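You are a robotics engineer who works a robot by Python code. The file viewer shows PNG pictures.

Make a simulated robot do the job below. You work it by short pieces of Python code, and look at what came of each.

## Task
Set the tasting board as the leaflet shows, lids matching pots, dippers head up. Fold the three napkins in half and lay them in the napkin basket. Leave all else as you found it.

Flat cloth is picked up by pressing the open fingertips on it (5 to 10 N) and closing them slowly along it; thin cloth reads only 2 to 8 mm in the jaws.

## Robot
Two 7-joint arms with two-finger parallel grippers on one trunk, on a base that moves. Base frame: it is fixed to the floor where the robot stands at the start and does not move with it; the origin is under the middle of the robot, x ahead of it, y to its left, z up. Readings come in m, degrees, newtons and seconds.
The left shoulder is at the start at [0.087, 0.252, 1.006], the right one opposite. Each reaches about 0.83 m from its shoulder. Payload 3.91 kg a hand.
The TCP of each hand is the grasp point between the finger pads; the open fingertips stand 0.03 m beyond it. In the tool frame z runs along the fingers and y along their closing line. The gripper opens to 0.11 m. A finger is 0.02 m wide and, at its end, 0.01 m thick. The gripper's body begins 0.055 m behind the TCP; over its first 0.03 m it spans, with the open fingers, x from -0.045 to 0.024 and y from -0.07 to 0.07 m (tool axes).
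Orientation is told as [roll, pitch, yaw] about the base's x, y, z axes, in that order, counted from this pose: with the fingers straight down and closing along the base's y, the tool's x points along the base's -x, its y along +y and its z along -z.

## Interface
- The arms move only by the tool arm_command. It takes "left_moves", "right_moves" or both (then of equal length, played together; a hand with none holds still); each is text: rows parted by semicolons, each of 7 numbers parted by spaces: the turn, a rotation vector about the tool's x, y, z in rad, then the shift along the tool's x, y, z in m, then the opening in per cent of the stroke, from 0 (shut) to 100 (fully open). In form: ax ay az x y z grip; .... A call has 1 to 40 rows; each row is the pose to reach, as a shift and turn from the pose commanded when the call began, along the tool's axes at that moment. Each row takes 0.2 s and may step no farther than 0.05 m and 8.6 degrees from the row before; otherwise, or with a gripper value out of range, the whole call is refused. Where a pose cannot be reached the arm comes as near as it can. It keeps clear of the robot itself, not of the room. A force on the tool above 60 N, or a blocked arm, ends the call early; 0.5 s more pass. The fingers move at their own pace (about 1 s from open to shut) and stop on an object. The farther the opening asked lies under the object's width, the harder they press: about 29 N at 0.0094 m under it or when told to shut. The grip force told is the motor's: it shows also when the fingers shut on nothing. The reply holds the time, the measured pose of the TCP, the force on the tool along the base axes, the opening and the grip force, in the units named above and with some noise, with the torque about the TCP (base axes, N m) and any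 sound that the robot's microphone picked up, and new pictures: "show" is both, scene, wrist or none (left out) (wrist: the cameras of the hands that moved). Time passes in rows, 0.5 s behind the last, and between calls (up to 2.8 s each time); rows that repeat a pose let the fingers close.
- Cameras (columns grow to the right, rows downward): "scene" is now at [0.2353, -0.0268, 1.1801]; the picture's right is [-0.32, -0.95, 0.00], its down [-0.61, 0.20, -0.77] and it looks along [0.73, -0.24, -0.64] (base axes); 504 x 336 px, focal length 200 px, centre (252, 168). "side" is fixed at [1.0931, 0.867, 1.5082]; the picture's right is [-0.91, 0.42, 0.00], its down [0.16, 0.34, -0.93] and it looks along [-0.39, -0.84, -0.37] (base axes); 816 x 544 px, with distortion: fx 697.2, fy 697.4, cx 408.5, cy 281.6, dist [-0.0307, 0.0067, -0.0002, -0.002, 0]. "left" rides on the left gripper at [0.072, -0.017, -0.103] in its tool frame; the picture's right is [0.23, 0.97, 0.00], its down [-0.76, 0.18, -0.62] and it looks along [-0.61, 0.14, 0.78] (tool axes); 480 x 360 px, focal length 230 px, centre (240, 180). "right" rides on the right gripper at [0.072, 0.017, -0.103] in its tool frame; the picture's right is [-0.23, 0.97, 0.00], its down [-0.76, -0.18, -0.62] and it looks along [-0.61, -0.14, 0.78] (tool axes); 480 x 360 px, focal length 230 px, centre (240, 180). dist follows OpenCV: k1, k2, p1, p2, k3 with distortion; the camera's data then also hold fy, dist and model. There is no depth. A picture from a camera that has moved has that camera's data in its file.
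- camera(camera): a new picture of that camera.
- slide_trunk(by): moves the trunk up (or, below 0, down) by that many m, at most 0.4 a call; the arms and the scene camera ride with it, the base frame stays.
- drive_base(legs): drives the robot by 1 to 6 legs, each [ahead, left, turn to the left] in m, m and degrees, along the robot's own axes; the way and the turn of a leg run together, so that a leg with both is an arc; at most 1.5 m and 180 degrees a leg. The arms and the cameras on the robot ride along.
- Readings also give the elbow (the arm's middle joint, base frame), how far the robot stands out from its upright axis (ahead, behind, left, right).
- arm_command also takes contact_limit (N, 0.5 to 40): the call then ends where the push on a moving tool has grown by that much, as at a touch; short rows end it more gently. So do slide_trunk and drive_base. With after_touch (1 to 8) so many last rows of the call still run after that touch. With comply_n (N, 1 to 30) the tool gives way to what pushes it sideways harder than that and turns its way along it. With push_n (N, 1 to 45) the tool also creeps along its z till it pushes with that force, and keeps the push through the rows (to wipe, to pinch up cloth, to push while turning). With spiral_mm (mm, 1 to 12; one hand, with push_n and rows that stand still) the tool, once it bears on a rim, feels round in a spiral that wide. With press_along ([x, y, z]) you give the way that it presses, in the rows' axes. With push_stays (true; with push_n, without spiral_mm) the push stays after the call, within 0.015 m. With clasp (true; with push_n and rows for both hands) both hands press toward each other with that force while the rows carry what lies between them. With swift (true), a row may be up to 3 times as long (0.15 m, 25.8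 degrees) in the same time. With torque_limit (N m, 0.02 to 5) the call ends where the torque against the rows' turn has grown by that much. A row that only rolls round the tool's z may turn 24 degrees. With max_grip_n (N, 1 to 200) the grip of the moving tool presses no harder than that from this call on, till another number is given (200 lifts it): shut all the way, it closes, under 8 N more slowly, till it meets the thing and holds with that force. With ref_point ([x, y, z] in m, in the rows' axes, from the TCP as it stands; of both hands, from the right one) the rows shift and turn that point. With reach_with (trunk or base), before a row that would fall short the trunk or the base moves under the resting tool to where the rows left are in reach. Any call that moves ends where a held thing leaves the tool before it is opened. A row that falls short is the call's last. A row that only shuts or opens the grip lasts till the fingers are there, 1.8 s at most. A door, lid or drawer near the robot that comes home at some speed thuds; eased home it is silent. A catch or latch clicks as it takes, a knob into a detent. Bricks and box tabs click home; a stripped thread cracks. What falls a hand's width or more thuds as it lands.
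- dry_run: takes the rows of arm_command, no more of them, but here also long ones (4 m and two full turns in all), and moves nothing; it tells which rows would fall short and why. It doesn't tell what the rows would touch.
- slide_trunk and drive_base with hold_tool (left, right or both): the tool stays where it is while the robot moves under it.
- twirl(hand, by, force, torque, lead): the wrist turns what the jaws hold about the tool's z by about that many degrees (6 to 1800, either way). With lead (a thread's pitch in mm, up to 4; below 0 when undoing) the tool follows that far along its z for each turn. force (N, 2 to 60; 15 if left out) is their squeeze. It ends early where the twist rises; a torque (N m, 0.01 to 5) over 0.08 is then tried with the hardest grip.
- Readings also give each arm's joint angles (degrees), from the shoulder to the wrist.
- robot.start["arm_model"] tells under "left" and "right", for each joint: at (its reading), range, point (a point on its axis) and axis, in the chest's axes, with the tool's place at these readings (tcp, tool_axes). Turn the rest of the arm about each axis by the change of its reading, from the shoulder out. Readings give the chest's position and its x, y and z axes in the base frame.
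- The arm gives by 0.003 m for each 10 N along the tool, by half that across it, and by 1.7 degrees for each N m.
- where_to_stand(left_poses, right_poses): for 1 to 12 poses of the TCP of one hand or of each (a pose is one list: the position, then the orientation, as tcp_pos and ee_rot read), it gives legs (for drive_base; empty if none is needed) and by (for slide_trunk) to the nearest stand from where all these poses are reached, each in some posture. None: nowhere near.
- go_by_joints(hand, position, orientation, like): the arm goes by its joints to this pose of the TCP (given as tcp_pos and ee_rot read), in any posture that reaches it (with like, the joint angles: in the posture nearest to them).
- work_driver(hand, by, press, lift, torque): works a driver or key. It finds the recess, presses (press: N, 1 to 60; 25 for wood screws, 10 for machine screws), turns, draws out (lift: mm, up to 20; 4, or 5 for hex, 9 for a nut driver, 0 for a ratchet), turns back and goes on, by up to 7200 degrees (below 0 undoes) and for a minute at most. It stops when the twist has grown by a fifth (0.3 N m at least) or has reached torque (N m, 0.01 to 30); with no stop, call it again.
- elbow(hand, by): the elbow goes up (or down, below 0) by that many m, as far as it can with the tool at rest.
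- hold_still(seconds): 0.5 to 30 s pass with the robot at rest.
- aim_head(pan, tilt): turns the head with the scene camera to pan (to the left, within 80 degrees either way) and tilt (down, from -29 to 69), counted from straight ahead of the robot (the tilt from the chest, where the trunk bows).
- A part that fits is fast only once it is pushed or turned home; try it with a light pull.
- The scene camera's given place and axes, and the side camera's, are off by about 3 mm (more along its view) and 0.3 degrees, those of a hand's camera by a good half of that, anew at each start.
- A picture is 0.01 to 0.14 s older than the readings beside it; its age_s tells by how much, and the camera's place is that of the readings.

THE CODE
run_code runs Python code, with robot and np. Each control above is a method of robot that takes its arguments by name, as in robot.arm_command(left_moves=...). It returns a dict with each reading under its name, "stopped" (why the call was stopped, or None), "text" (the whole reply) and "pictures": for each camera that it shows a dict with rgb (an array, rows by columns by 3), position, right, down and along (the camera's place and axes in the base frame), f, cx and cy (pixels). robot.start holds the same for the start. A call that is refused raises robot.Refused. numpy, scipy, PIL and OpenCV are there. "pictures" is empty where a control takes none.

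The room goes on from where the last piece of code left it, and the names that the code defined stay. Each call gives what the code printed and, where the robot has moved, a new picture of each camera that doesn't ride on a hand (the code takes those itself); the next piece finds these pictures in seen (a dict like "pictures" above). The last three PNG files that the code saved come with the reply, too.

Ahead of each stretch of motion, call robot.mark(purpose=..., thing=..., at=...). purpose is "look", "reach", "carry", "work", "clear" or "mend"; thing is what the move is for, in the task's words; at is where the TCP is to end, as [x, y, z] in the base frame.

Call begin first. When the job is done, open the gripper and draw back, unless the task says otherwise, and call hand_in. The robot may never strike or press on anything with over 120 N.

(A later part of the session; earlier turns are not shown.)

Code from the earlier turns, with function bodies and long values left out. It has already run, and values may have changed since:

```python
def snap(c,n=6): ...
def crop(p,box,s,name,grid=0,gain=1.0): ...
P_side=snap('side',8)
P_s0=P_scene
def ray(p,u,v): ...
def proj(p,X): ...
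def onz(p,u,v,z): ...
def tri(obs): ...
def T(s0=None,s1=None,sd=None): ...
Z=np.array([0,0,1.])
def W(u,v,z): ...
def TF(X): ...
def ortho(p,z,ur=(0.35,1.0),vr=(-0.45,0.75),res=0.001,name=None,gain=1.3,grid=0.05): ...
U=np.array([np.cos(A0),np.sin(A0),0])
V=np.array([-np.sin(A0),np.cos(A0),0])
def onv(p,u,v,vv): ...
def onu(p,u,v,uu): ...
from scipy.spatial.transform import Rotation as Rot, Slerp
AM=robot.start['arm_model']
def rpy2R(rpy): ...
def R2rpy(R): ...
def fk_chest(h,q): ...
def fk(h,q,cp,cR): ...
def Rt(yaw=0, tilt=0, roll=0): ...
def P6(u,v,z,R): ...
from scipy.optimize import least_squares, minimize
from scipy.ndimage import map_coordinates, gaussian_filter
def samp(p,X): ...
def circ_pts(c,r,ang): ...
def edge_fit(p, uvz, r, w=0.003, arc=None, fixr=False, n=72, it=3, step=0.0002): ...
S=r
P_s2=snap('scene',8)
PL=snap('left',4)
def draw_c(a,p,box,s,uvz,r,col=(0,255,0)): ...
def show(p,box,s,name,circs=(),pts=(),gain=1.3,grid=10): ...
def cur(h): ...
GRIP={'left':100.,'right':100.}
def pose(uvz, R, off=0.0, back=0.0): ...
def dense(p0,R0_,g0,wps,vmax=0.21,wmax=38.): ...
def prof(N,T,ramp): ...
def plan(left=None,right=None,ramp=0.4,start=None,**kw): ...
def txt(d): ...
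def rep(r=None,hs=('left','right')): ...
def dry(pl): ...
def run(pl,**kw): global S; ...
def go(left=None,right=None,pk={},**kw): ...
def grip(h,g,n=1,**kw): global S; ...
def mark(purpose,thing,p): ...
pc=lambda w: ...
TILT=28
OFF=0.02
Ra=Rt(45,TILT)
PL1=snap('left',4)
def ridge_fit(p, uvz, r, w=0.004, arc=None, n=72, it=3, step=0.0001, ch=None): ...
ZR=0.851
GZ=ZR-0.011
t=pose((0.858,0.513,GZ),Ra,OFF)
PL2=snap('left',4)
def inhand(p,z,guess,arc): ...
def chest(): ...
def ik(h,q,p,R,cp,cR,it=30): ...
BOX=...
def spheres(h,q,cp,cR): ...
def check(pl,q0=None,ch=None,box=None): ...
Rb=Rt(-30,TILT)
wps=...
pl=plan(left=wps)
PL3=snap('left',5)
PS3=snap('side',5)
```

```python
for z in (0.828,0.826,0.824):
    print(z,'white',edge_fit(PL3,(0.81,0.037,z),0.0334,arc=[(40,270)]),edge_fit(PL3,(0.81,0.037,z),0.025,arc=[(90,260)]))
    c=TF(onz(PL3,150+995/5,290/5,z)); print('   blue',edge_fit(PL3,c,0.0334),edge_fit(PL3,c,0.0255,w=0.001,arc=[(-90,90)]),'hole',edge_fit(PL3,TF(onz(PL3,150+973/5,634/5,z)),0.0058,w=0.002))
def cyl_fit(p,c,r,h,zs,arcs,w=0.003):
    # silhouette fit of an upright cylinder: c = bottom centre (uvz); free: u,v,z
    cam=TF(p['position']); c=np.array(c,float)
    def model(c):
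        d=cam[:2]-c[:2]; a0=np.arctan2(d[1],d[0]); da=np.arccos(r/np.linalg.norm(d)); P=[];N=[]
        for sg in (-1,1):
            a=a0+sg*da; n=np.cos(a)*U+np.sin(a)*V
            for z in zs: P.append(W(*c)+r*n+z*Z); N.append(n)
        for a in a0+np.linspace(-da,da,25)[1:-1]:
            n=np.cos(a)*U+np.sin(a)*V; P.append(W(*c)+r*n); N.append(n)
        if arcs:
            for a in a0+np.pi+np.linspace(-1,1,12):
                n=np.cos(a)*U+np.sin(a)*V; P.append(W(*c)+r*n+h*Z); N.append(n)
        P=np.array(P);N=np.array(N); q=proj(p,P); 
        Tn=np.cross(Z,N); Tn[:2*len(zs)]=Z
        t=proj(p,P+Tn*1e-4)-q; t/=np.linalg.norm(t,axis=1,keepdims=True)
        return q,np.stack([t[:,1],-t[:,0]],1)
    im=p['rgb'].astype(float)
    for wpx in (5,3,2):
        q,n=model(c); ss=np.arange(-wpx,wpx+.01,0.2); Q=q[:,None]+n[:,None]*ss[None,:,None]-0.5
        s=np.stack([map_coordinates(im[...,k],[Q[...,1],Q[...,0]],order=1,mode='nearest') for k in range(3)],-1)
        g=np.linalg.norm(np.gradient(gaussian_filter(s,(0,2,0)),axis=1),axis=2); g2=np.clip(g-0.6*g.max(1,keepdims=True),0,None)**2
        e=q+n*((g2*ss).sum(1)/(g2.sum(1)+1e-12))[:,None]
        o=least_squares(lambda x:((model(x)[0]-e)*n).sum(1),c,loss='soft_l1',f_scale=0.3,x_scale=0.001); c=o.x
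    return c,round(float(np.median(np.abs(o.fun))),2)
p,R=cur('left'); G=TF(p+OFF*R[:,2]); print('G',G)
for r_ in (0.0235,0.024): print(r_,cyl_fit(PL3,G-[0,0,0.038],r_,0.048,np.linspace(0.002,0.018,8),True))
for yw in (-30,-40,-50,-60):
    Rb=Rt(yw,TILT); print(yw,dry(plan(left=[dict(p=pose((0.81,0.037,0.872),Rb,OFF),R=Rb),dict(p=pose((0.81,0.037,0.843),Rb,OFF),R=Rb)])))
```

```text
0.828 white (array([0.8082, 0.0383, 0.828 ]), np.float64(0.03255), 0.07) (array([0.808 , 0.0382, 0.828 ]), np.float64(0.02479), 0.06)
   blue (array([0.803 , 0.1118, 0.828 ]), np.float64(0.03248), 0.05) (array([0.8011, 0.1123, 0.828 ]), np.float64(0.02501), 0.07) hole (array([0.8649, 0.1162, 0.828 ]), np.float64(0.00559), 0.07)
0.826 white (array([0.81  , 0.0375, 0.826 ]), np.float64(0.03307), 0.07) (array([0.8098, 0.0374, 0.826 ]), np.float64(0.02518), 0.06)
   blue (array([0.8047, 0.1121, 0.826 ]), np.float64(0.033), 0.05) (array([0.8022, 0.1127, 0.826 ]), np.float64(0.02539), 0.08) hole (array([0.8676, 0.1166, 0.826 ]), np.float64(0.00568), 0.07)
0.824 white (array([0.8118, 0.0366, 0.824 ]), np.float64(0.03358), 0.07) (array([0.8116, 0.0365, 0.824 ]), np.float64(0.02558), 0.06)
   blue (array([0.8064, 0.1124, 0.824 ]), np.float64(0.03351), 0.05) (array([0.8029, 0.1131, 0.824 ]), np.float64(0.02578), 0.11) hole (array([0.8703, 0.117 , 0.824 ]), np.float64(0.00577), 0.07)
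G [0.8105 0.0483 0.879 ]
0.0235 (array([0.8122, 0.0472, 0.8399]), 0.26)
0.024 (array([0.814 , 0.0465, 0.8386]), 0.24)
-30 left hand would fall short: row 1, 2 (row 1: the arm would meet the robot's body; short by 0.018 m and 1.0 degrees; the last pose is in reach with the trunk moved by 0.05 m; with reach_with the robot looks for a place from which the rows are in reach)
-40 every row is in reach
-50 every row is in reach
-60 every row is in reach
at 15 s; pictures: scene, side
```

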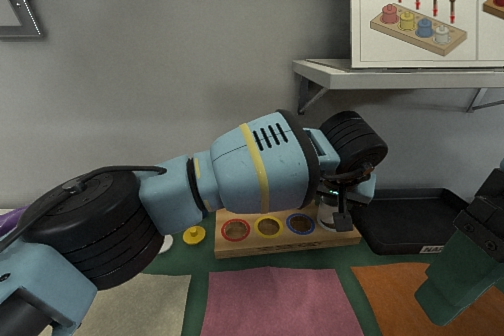

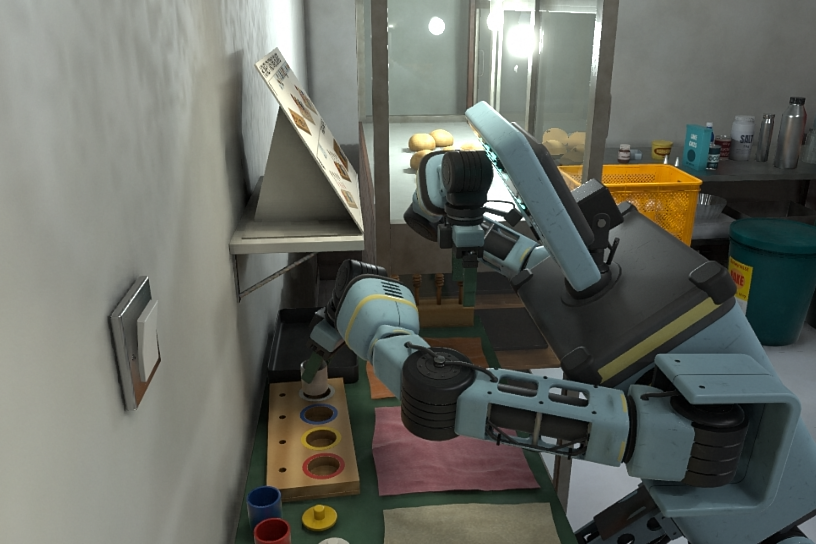

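```python
print('side pot',cyl_fit(PS3,(0.8092,0.0495,0.8455),0.0235,0.048,np.linspace(0.002,0.012,6),False))
print(proj(PS3,W(0.8092,0.0495,0.8455)), proj(PS3,W(0.8083,0.0391,0.83)))
g=PS3['rgb'].astype(float); print(np.round(g[384:387,298:332].mean(0).T))
p,R=cur('left'); hold=R.T@(W(0.8120,0.0473,0.840)-p); print('pot bottom in tool',hold)
Rb=Rt(-45,TILT)
def held(uvz,R,hold): return W(*uvz)-R@hold
ZBH=0.8245
pl=plan(left=[dict(p=held((0.8113,0.0368,ZBH+0.006),Rb,hold),R=Rb,v=0.06)]); print(dry(pl)); check(pl)
```

```text
side pot (array([0.8104, 0.0591, 0.8482]), 0.19)
[315.8941 387.4583] [316.9853 391.7989]
[[ 54.  54.  54.  54.  68.  64.  61.  59.  61.  63.  65.  67.  66.  66.  68.  70.  72.  75.  78.  79.  81.  82.  82.  84.  84.  84.  85.  88.  92.  97. 102.
   97.  93.  94.]
 [ 45.  45.  44.  44.  58.  55.  54.  53.  56.  57.  59.  61.  60.  59.  61.  62.  65.  67.  69.  71.  73.  73.  74.  75.  74.  75.  75.  78.  81.  88.  96.
   91.  85.  84.]
 [ 29.  29.  29.  29.  44.  42.  42.  42.  45.  47.  49.  51.  50.  49.  51.  52.  55.  57.  59.  61.  63.  63.  63.  64.  63.  63.  64.  65.  67.  73.  80.
   75.  68.  64.]]
pot bottom in tool [ 0.0167 -0.0002  0.0553]
every row is in reach
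  chk left rows 5 ikerr 0.0001 q [ 126.  -12.  -80.   64. -108.   75. -149.] elbow [0.635 0.395 1.011] {'shelf': (0.033, 'wrist', 0), 'bracket': (0.007, 'wrist', 4)}
at 15 s; pictures: scene, side
```

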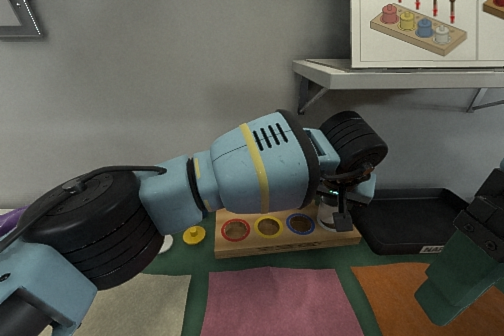

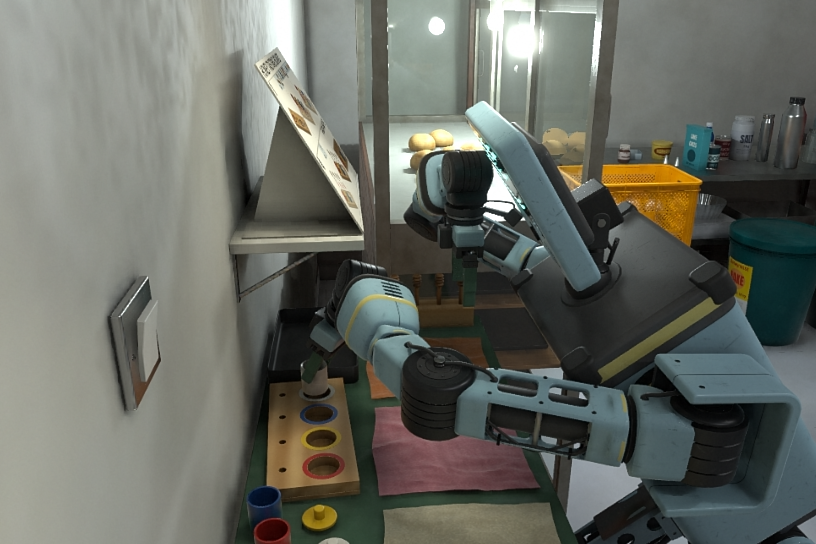

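```python
print(TF(onv(P_side,478/2,600/2,0.112)),TF(onv(P_side,636/2,507/2,0.112)))
del BOX['bracket'],BOX['bracket2']
for i,(u_,z_) in enumerate([(0.87,1.048),(0.82,1.08),(0.77,1.11)]):
    BOX['brk%d'%i]=((u_,0.93),(0.10,0.125),(z_,1.15)); BOX['brkR%d'%i]=((u_,0.93),(-0.34,-0.30),(z_,1.15))
run(pl)
PL4=snap('left',4)
p,R=cur('left'); b=TF(p+R@hold); print('pot bottom',b, cyl_fit(PL4,b,0.0235,0.048,np.linspace(0.002,0.018,8),True))
print('ring',edge_fit(PL4,(0.8113,0.0368,ZBH),0.0334,arc=[(40,240)]))
show(PL4,(150,0,400,200),5,'l.png',circs=[((0.8113,0.0368,ZBH),0.0255),((0.8113,0.0368,ZBH),0.0334),(b,0.0235)],grid=20)
```

```text
[0.9224 0.112  1.0532] [0.7896 0.112  1.1301]
t 15.9 stopped: None
  left tcp(uvz) [0.8038 0.0451 0.8871] rot [-0.1, -28.0, -64.2] F [ 0.1  0.  -0.6] Tq [0.03, 0.02, -0.02] w 0.047 gf 16.5
     q [125.7, -12.0, -80.5, 64.3, -108.3, 74.5, -148.3] elbow [0.635  0.3952 1.011 ]
  >> left joints allow a turn about the tool's z of: [20.0, -190.0]
pot bottom [0.8116 0.037  0.8304] (array([0.8121, 0.0367, 0.8307]), 0.21)
ring (array([0.8116, 0.0369, 0.8245]), np.float64(0.03337), 0.05)
at 16 s; pictures: scene, side, l.png
```

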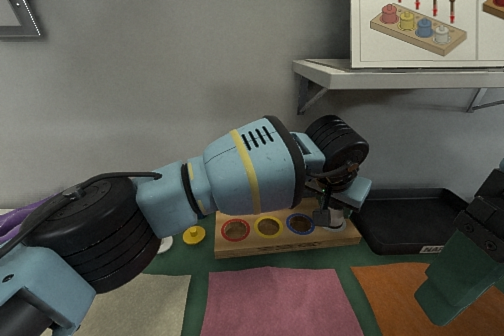

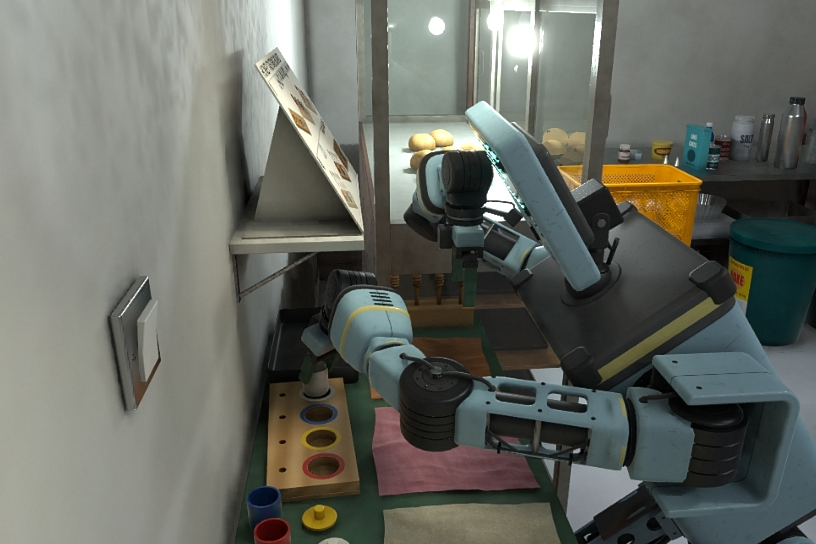

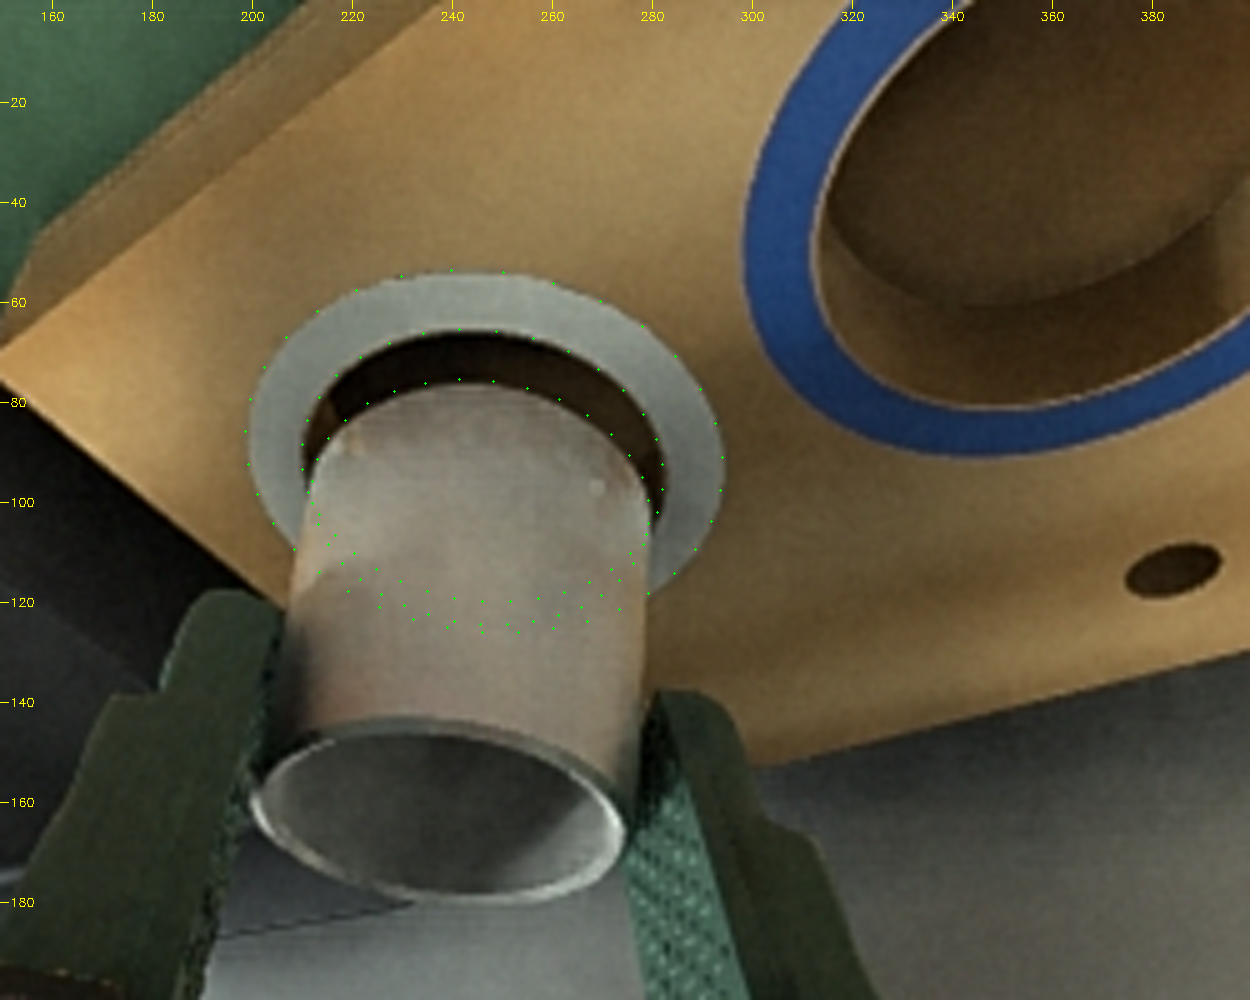

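```python
def lower(h,dz,lim=3.0,dxy=(0,0),step=0.005,R=None):
    p,Rc=cur(h); R=Rc if R is None else R
    n=int(np.ceil(dz/step)); d=W(dxy[0],dxy[1],0)
    P=np.array([p+d*min(1,(i+1)/1.0)-Z*dz*(i+1)/n for i in range(n)])
    pl={h:dict(P=P,R=np.array([R]*n),G=np.array([GRIP[h]]*n),p0=p,R0=Rc)}
    t=dry(pl)
    if 'every row is in reach' not in t: raise Exception(t)
    return run(pl,contact_limit=lim)
lower('left',0.027,3.0)
p,R=cur('left'); print('pot bottom',TF(p+R@hold))
PL5=snap('left',3); crop(PL5,(150,0,400,200),4,'l.png',gain=1.3)
```

```text
t 17.7 stopped: stopped in row 6 (left hand): the force on the tool changed by as much as was asked; the commanded pose now lies on the row's line, as far along as the tool got
  left tcp(uvz) [0.8035 0.0451 0.8678] rot [-0.1, -28.1, -64.1] F [ 0.1 -0.3  0.5] Tq [0.11, -0.04, 0.02] w 0.047 gf 17.0
     q [124.0, -11.7, -82.0, 65.0, -109.6, 72.9, -147.4] elbow [0.6358 0.3964 1.001 ]
  >> left joints allow a turn about the tool's z of: [20.0, -200.0]
  >> stopped in row 6 (left hand): the force on the tool changed by as much as was asked; the commanded pose now lies on the row's line, as far along as the tool got
pot bottom [0.8114 0.0369 0.8111]
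at 18 s; pictures: scene, side, l.png
```

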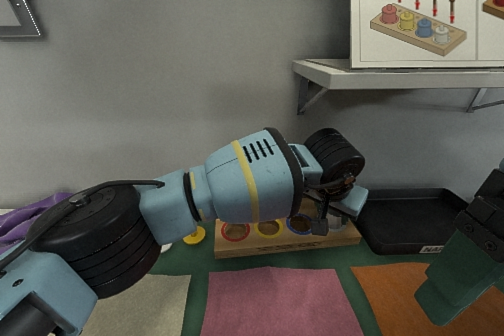

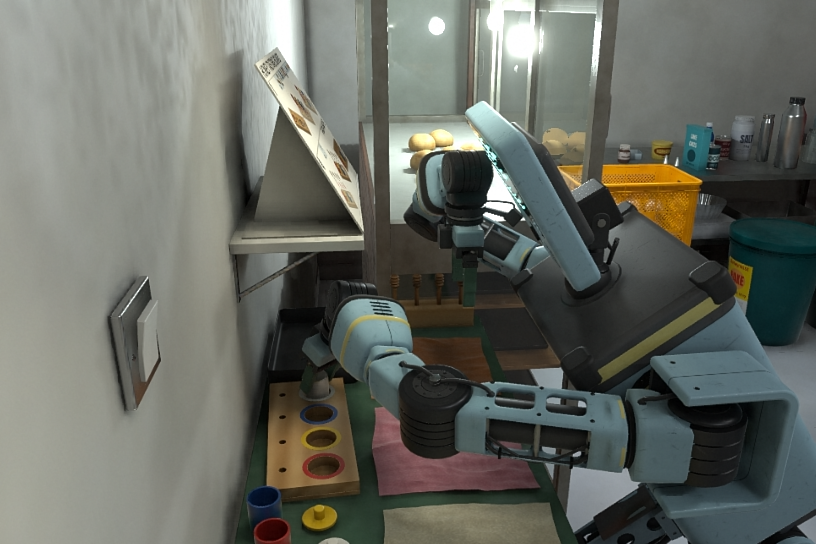

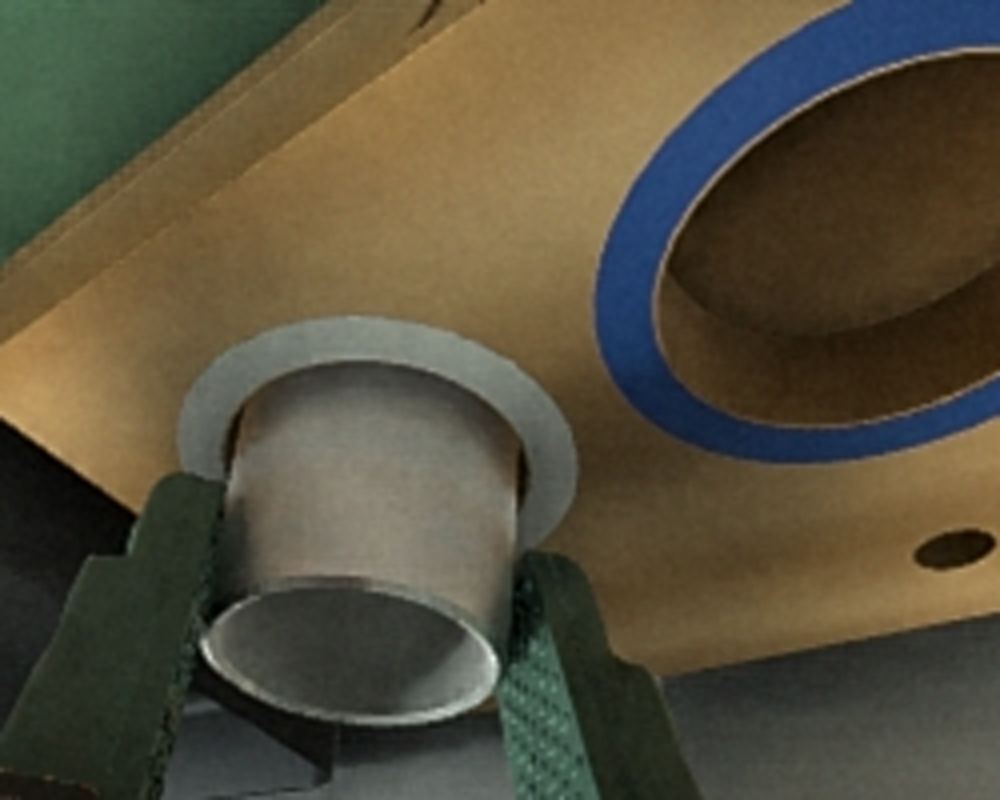

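```python
cb=edge_fit(PL4,(0.806,0.1123,ZBH),0.0334,arc=[(-170,20)]);print(cb)
for P_ in (PL3,PL4):
  for z in (0.812,0.810,0.808,0.806):
    print(z,edge_fit(P_,(0.806,0.1123,z),0.0255,w=0.003,arc=[(-60,30)],fixr=True)[0].round(4),end=' | ')
  print()
show(PL3,(280,0,420,110),8,'c1.png',circs=[((0.806,0.1123,z),0.0255) for z in (0.811,0.806)],gain=2)
```

```text
(array([0.8062, 0.1125, 0.8245]), np.float64(0.03337), 0.05)
0.812 [0.8053 0.1108 0.812 ] | 0.81 [0.8036 0.1073 0.81  ] | 0.808 [0.8045 0.1124 0.808 ] | 0.806 [0.8064 0.1126 0.806 ] | 
0.812 [0.8059 0.1107 0.812 ] | 0.81 [0.803  0.1127 0.81  ] | 0.808 [0.8048 0.1127 0.808 ] | 0.806 [0.8065 0.1125 0.806 ] |
at 18 s; pictures: c1.png
```

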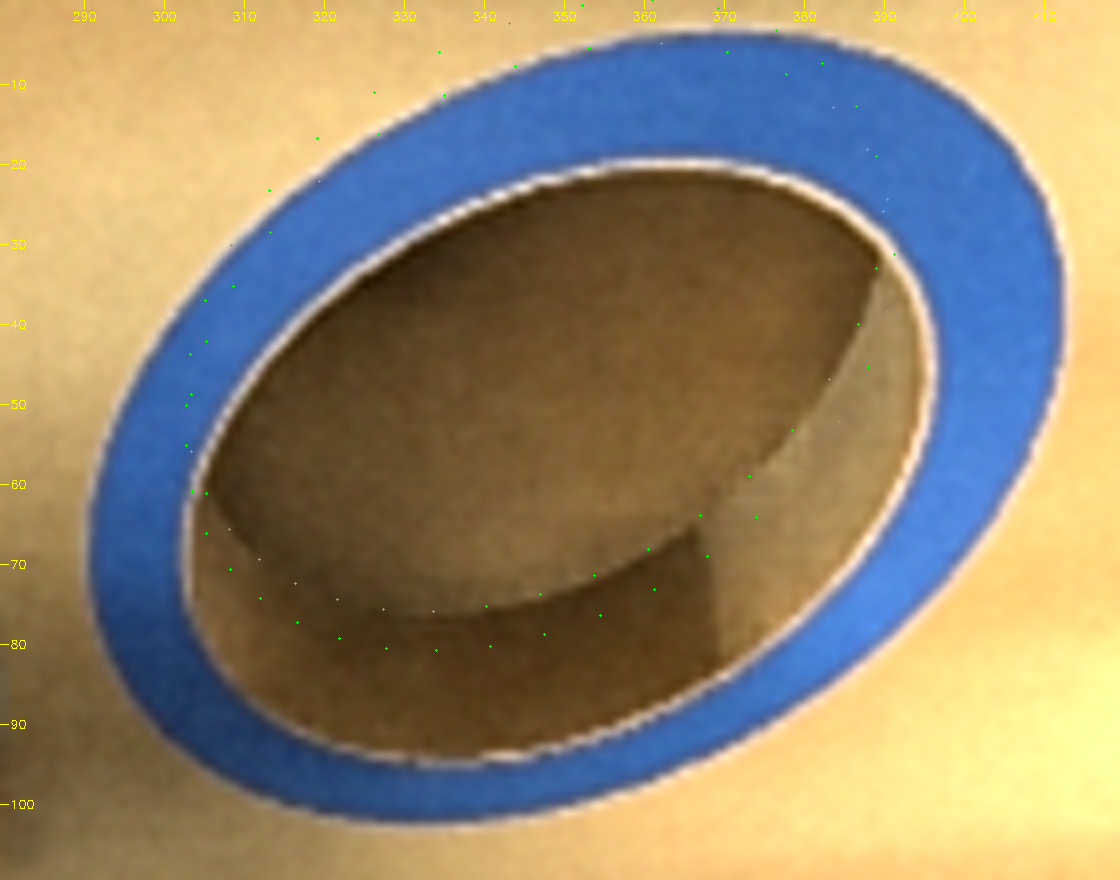

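```python
mark("work","white pot",cur('left')[0]-0.005*Z)
lower('left',0.008,10.0,step=0.002)
p,R=cur('left'); print('pot bottom',TF(p+R@hold))
PL5=snap('left',3); crop(PL5,(150,0,400,200),4,'l.png',gain=1.3)
```

```text
t 19.2 stopped: stopped in row 4 (left hand): the force on the tool changed by as much as was asked; the commanded pose now lies on the row's line, as far along as the tool got
  left tcp(uvz) [0.8032 0.0451 0.8675] rot [0.0, -28.3, -64.2] F [0.7 0.5 1. ] Tq [0.0, -0.06, -0.01] w 0.047 gf 16.7
     q [124.0, -11.6, -82.1, 65.3, -109.7, 72.7, -147.2] elbow [0.6358 0.3964 1.001 ]
  >> left joints allow a turn about the tool's z of: [20.0, -200.0]
  >> stopped in row 4 (left hand): the force on the tool changed by as much as was asked; the commanded pose now lies on the row's line, as far along as the tool got
pot bottom [0.8113 0.0369 0.8109]
at 19 s; pictures: scene, side, l.png
```

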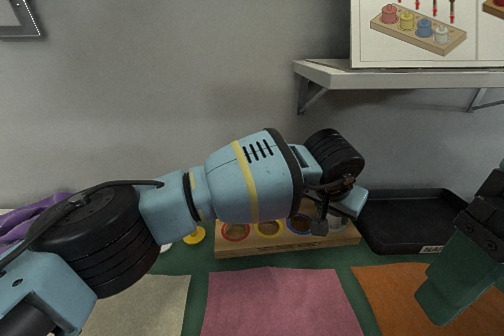

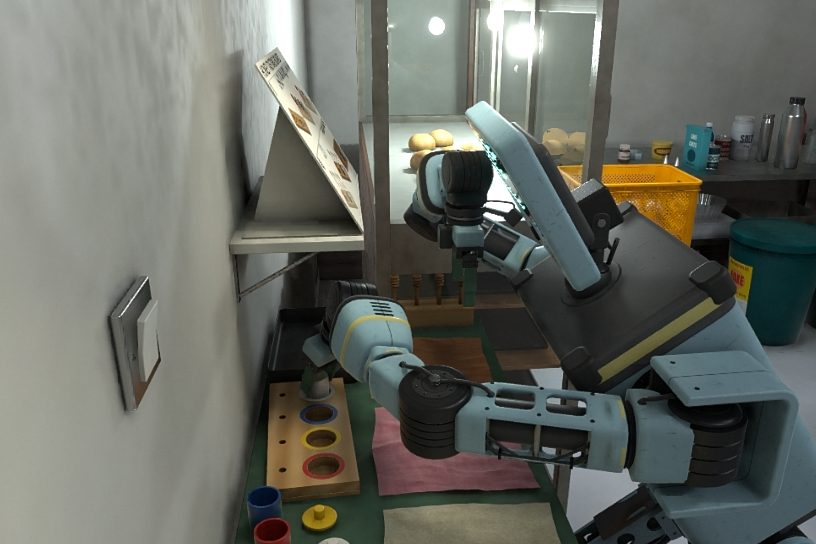

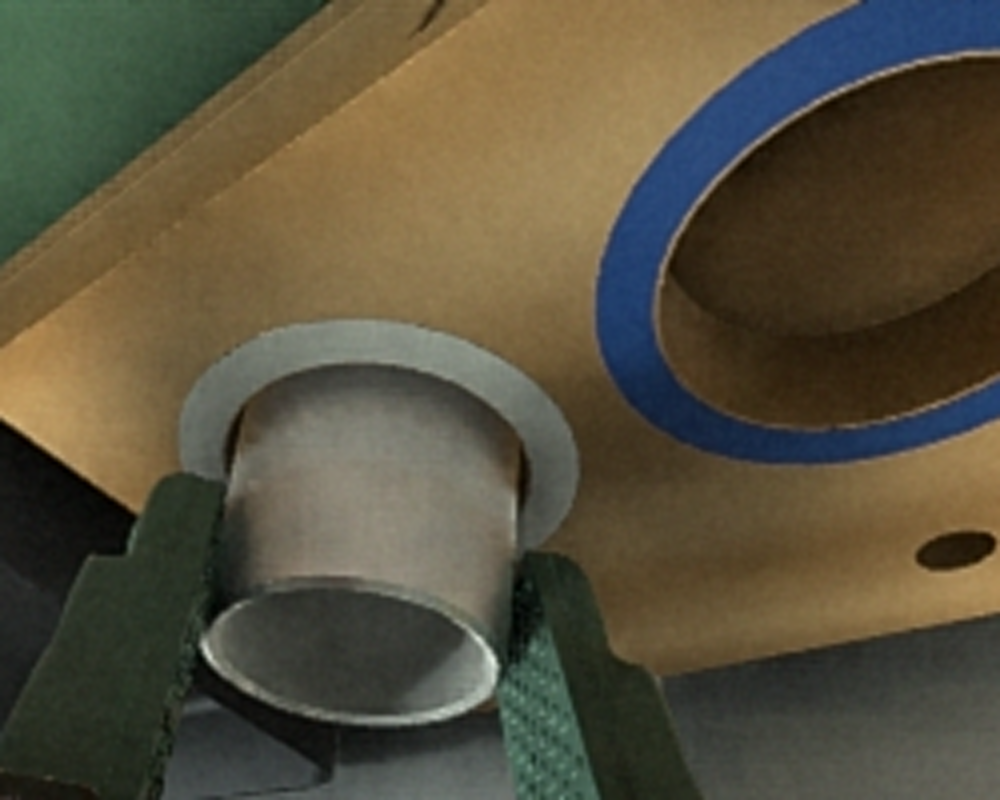

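```python
def press(h,N,rows=4,**kw):
    global S
    p,R=cur(h); a=R.T@(-Z)
    S=robot.arm_command(**{h+'_moves':'; '.join(['0 0 0 0 0 0 %.1f'%GRIP[h]]*rows)},push_n=N,press_along=[float(x) for x in a],**kw); rep(S,(h,)); return S
press('left',25,rows=5,max_grip_n=200)
p,R=cur('left'); print('pot bottom',TF(p+R@hold))
PL6=snap('left',3); crop(PL6,(150,0,400,200),4,'l.png',gain=1.3)
print('ring',edge_fit(PL6,(0.8113,0.0368,ZBH),0.0334,arc=[(60,220)]))
```

```text
t 20.3 stopped: None
  left tcp(uvz) [0.8026 0.0455 0.8668] rot [0.2, -29.2, -64.8] F [ 1.1  0.7 23.8] Tq [-0.08, -0.29, 0.01] w 0.0467 gf 28.5
     q [123.7, -11.1, -82.3, 66.1, -110.3, 71.8, -147.2] elbow [0.6364 0.3998 0.9991]
  >> left joints allow a turn about the tool's z of: [20.0, -210.0]
pot bottom [0.8114 0.0367 0.8104]
ring (array([0.8114, 0.0366, 0.8245]), np.float64(0.03342), 0.06)
at 20 s; pictures: scene, side, l.png
```

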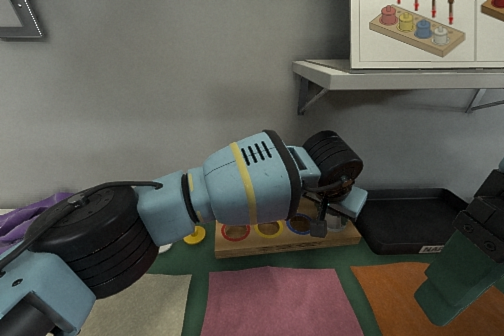

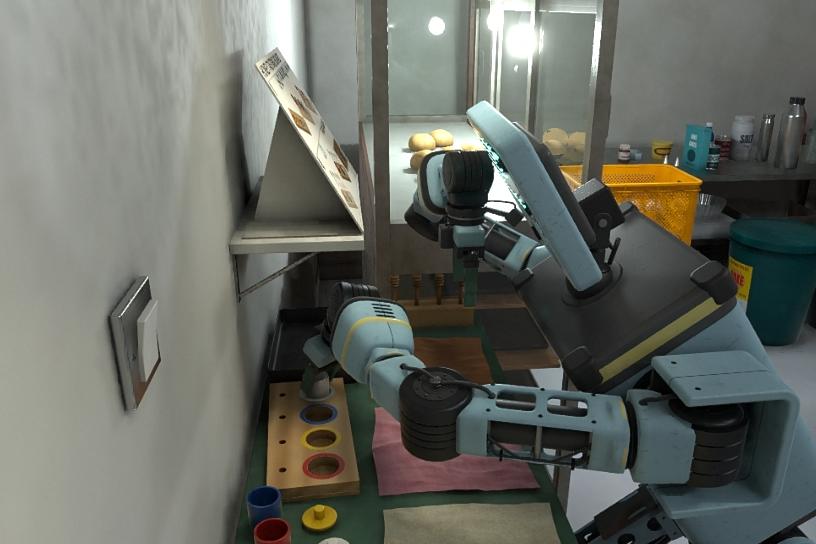

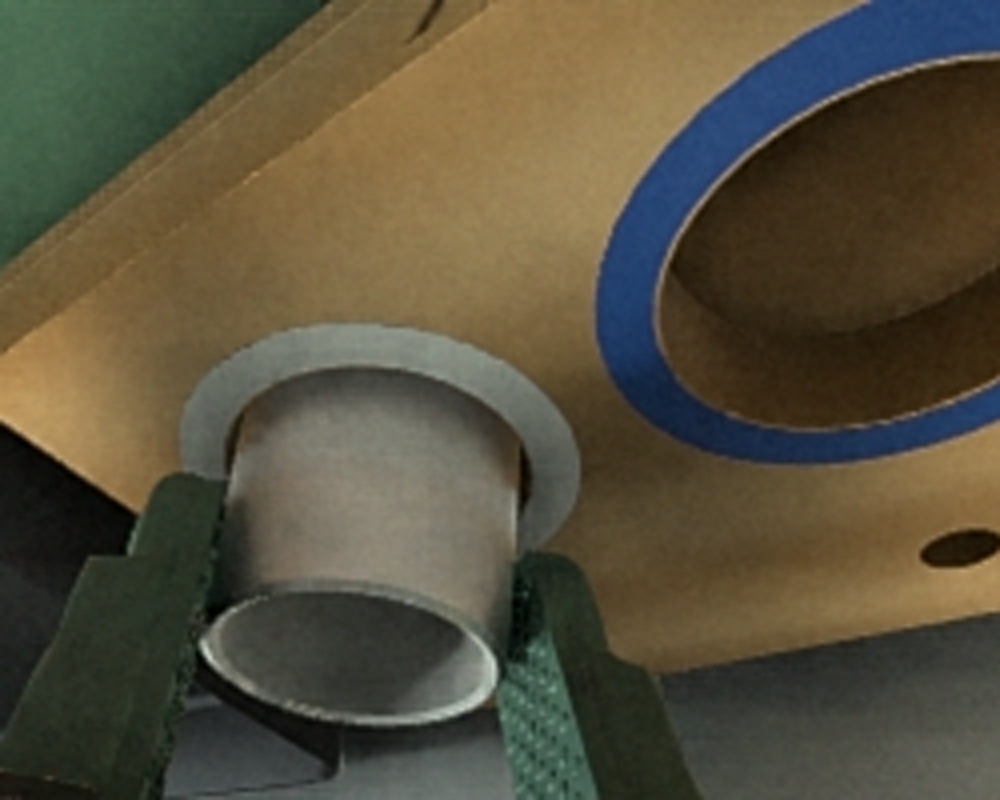

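```python
PS6=snap('side',8); PL6=snap('left',6); PC6=snap('scene',8)
crop(PS6,(240,350,360,544),7,'c1.png',grid=10,gain=1.6)
crop(PC6,(360,0,504,70),10,'c2.png',grid=10,gain=1.0)
a=[]
show(PL6,(130,0,330,200),6,'c3.png',circs=[((0.8114,0.0366,z),0.0237) for z in (0.8555,0.8585)],gain=1.5)
```

```text
at 20 s; pictures: c1.png, c2.png, c3.png
```

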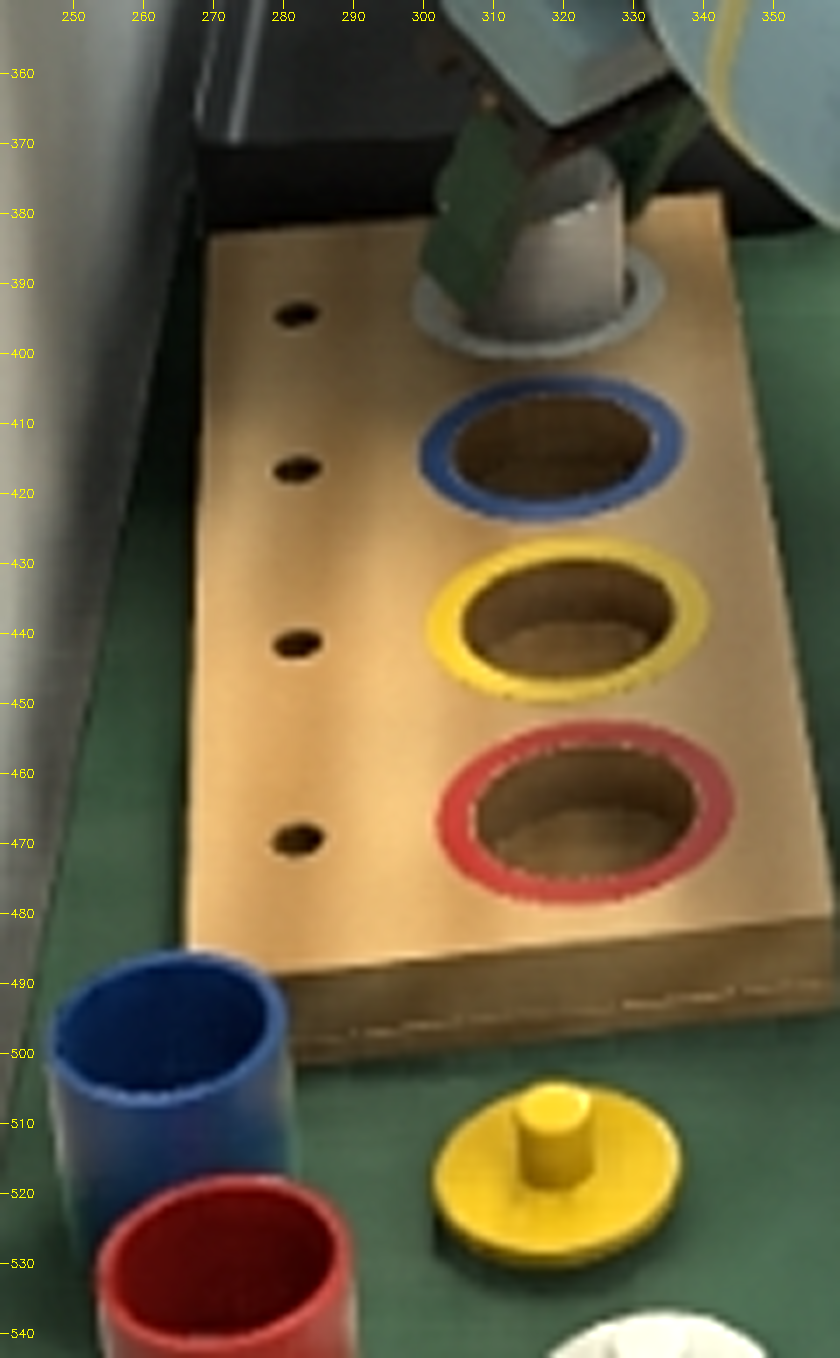

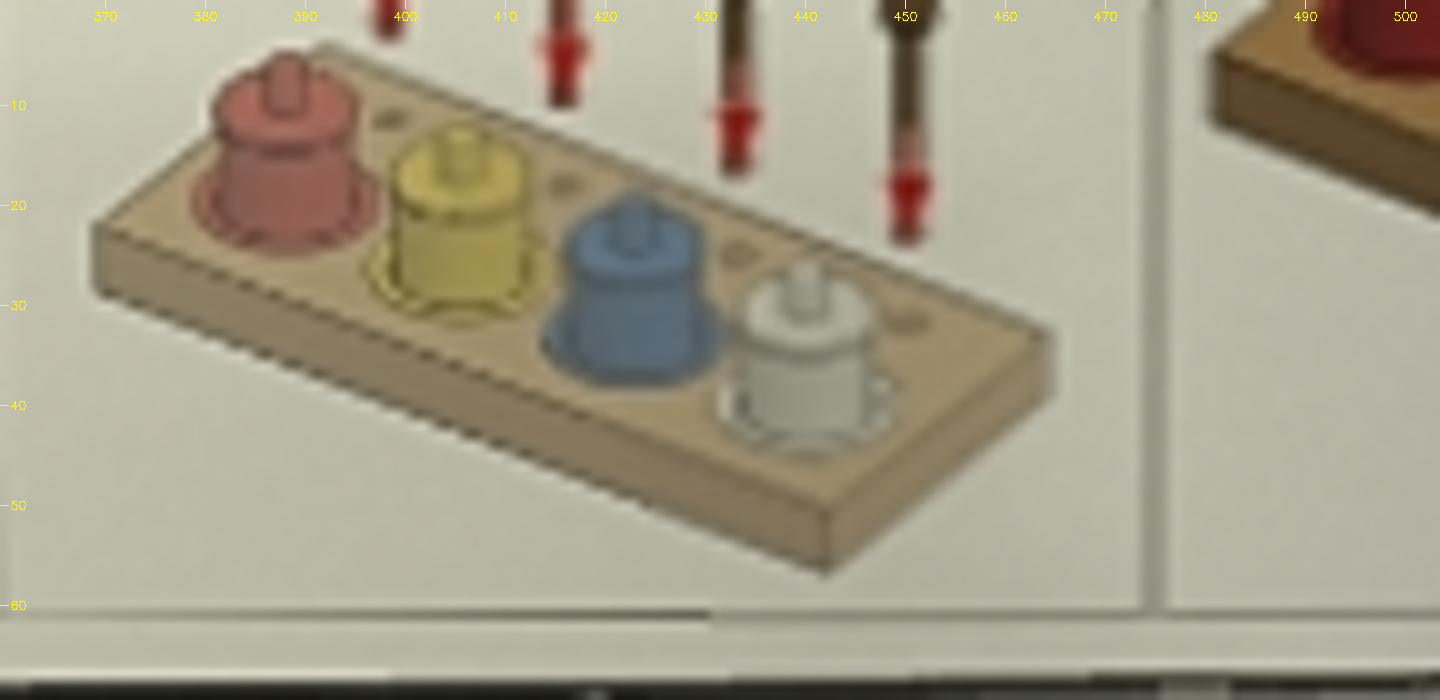

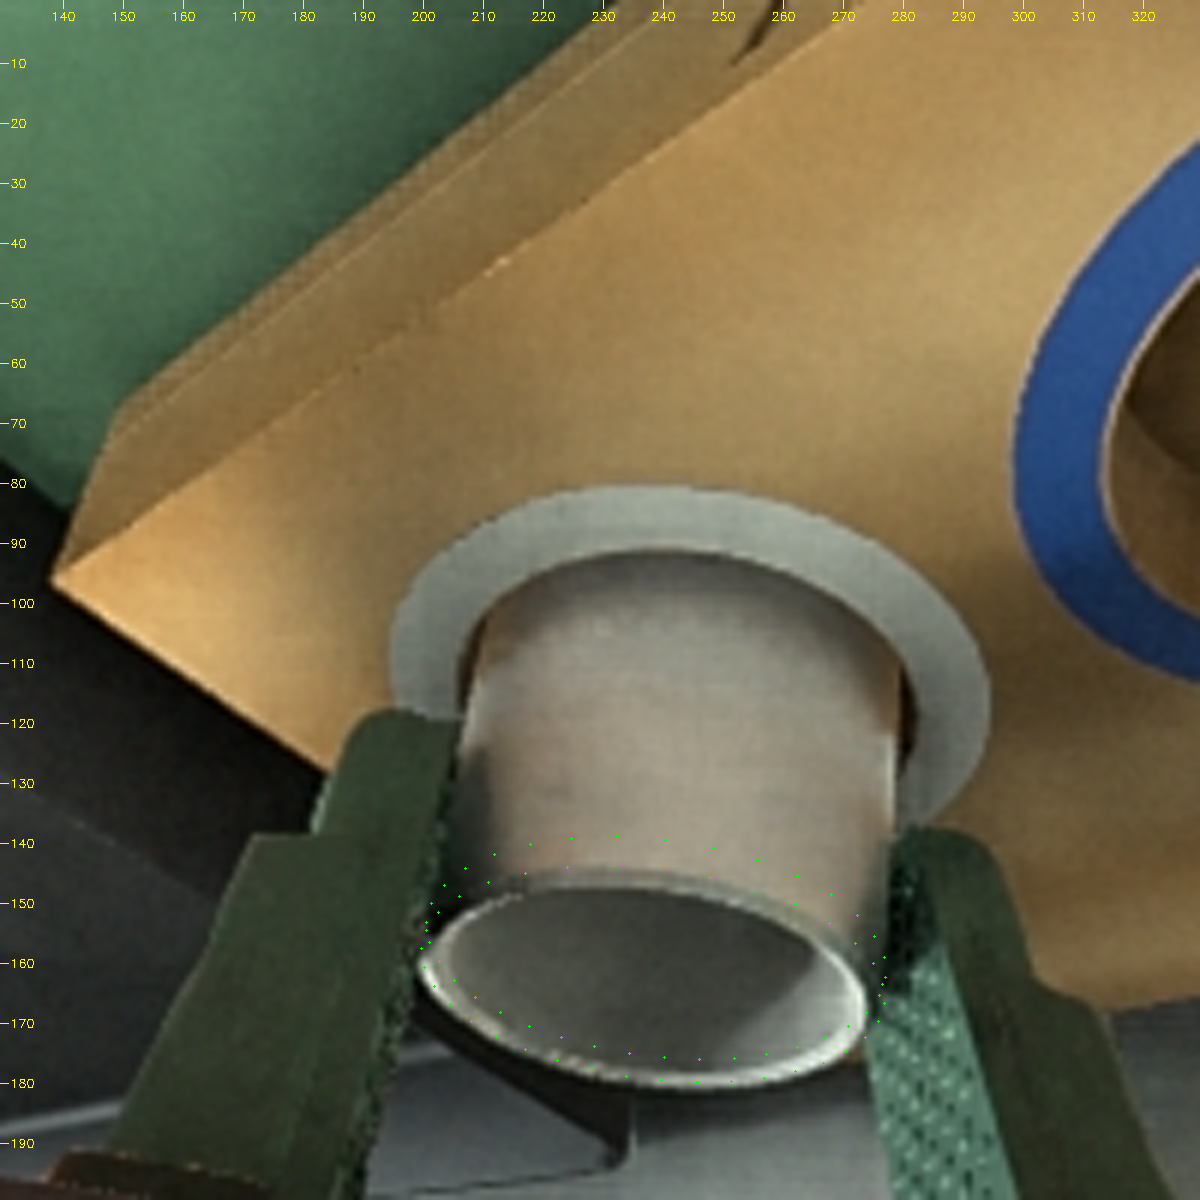

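```python
press('left',42,rows=6)
p,R=cur('left'); print('pot bottom',TF(p+R@hold))
PL6=snap('left',4)
show(PL6,(130,0,330,200),5,'c3.png',circs=[((0.8114,0.0366,z),0.0237) for z in (0.8545,0.859)],gain=1.5)
```

```text
t 21.9 stopped: None
  left tcp(uvz) [0.8024 0.046  0.8547] rot [0.1, -29.8, -65.0] F [ 1.7  2.5 38.9] Tq [-0.12, -0.21, -0.11] w 0.0466 gf 28.0
     q [122.4, -10.6, -83.2, 66.9, -111.4, 70.3, -146.9] elbow [0.6367 0.4021 0.991 ]
  >> left joints allow a turn about the tool's z of: [20.0, -210.0]
pot bottom [0.8114 0.0366 0.7984]
at 22 s; pictures: scene, side, c3.png
```

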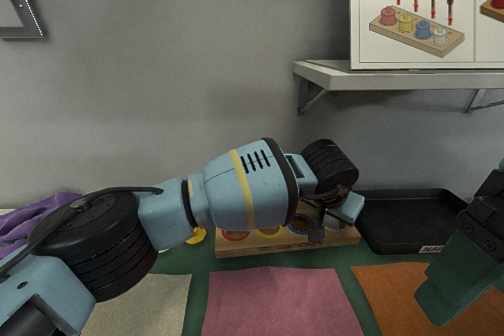

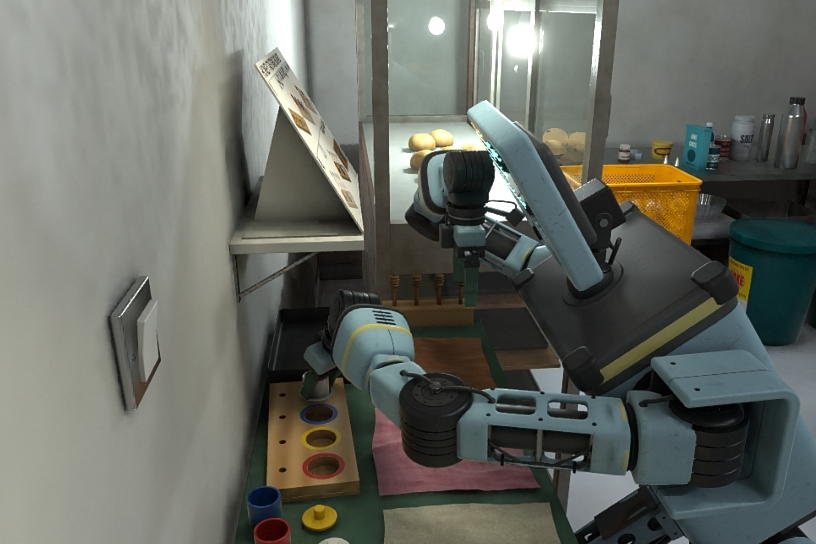

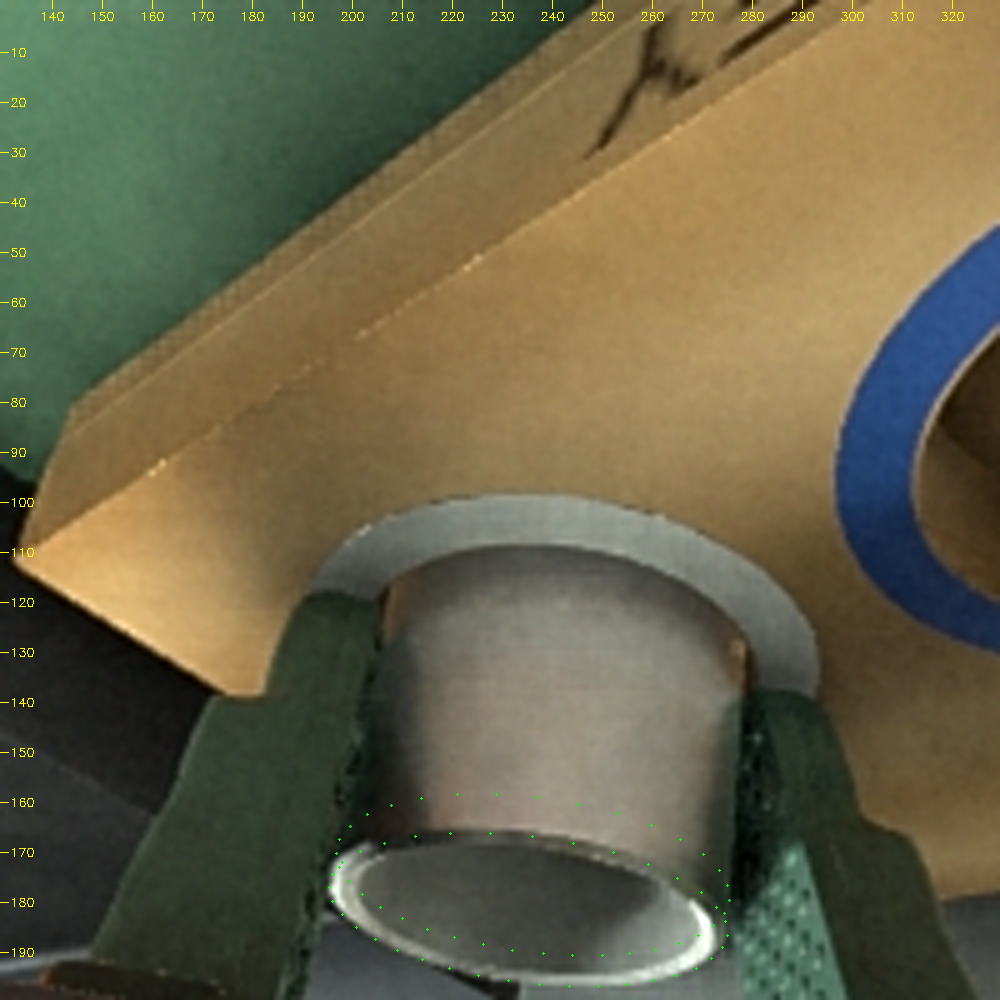

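```python
def plane_z(p1,p2,ur,vr,zs,res=0.0005,sig=(1.5,8)):
    out=[]
    for z in zs:
        a=[ortho(p,z,ur,vr,res,gain=1,grid=0).astype(np.float32).sum(-1) for p in (p1,p2)]
        a=[gaussian_filter(x,sig[0])-gaussian_filter(x,sig[1]) for x in a]
        out.append(round(float(np.corrcoef(a[0].ravel(),a[1].ravel())[0,1]),2))
    return out
zs=np.arange(0.792,0.809,0.001); print(zs)
print(plane_z(PL1,PL2,(0.81,0.83),(0.52,0.58),zs)); print(plane_z(PL1,PL2,(0.72,0.75),(0.55,0.60),zs)); print(plane_z(PL,PL1,(0.72,0.75),(0.52,0.58),zs))
print('left edge',plane_z(PL1,PL2,(0.72,0.80),(0.60,0.615),zs))
# board corner in hand frame
P_=PL5
top=TF(onz(PL4,150+0/5,352/5,ZBH)); print(top)
def zon(p,px,uv):
    o,d=ray(p,*px); o=TF(o); d=TF(d); t=((np.array(uv)-o[:2])@d[:2])/(d[:2]@d[:2]); return o+t*d
top=TF(onz(PL6,130+14/5,563/5,ZBH)); print('corner top',top,'bottom',zon(PL6,(130+73/5,407/5),top[:2]),'seam',zon(PL6,(130+62/5,441/5),top[:2]))
# side camera
top=TF(onz(P_side,235+996/8,370+885/8,0.83)); print('side corner',top,zon(P_side,(235+993/8,370+1000/8),top[:2]),zon(P_side,(235+994/8,370+963/8),top[:2]))
crop(PL1,(195,35,300,170),8,'c1.png',gain=2.2,grid=10)
crop(P_s2,(150,190,225,265),12,'c2.png',gain=2.2,grid=10)
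crop(P_s0,(95,110,190,160),14,'c3.png',gain=2.0,grid=10)
```

```text
[0.792 0.793 0.794 0.795 0.796 0.797 0.798 0.799 0.8   0.801 0.802 0.803 0.804 0.805 0.806 0.807 0.808 0.809]
[0.69, 0.73, 0.75, 0.78, 0.8, 0.82, 0.83, 0.83, 0.83, 0.83, 0.81, 0.78, 0.74, 0.69, 0.64, 0.53, 0.34, 0.25]
[-0.05, -0.03, -0.01, 0.01, 0.02, 0.02, 0.03, 0.04, 0.05, 0.06, 0.06, 0.07, 0.07, 0.07, 0.07, 0.07, 0.08, 0.08]
[0.09, 0.08, 0.08, 0.07, 0.07, 0.07, 0.07, 0.08, 0.08, 0.08, 0.07, 0.07, 0.07, 0.08, 0.09, 0.13, 0.17, 0.22]
left edge [-0.03, -0.03, -0.03, -0.03, -0.03, -0.03, -0.03, -0.01, -0.09, 0.11, 0.2, 0.03, -0.1, -0.17, -0.19, -0.16, 0.0, 0.18]
[ 0.7628 -0.0078  0.8245]
corner top [ 0.7626 -0.0119  0.8245] bottom [ 0.7629 -0.0117  0.799 ] seam [ 0.763  -0.0117  0.8047]
side corner [0.7349 0.3083 0.83  ] [0.7361 0.3083 0.8029] [0.7357 0.3083 0.8117]
at 22 s; pictures: c1.png, c2.png, c3.png
```

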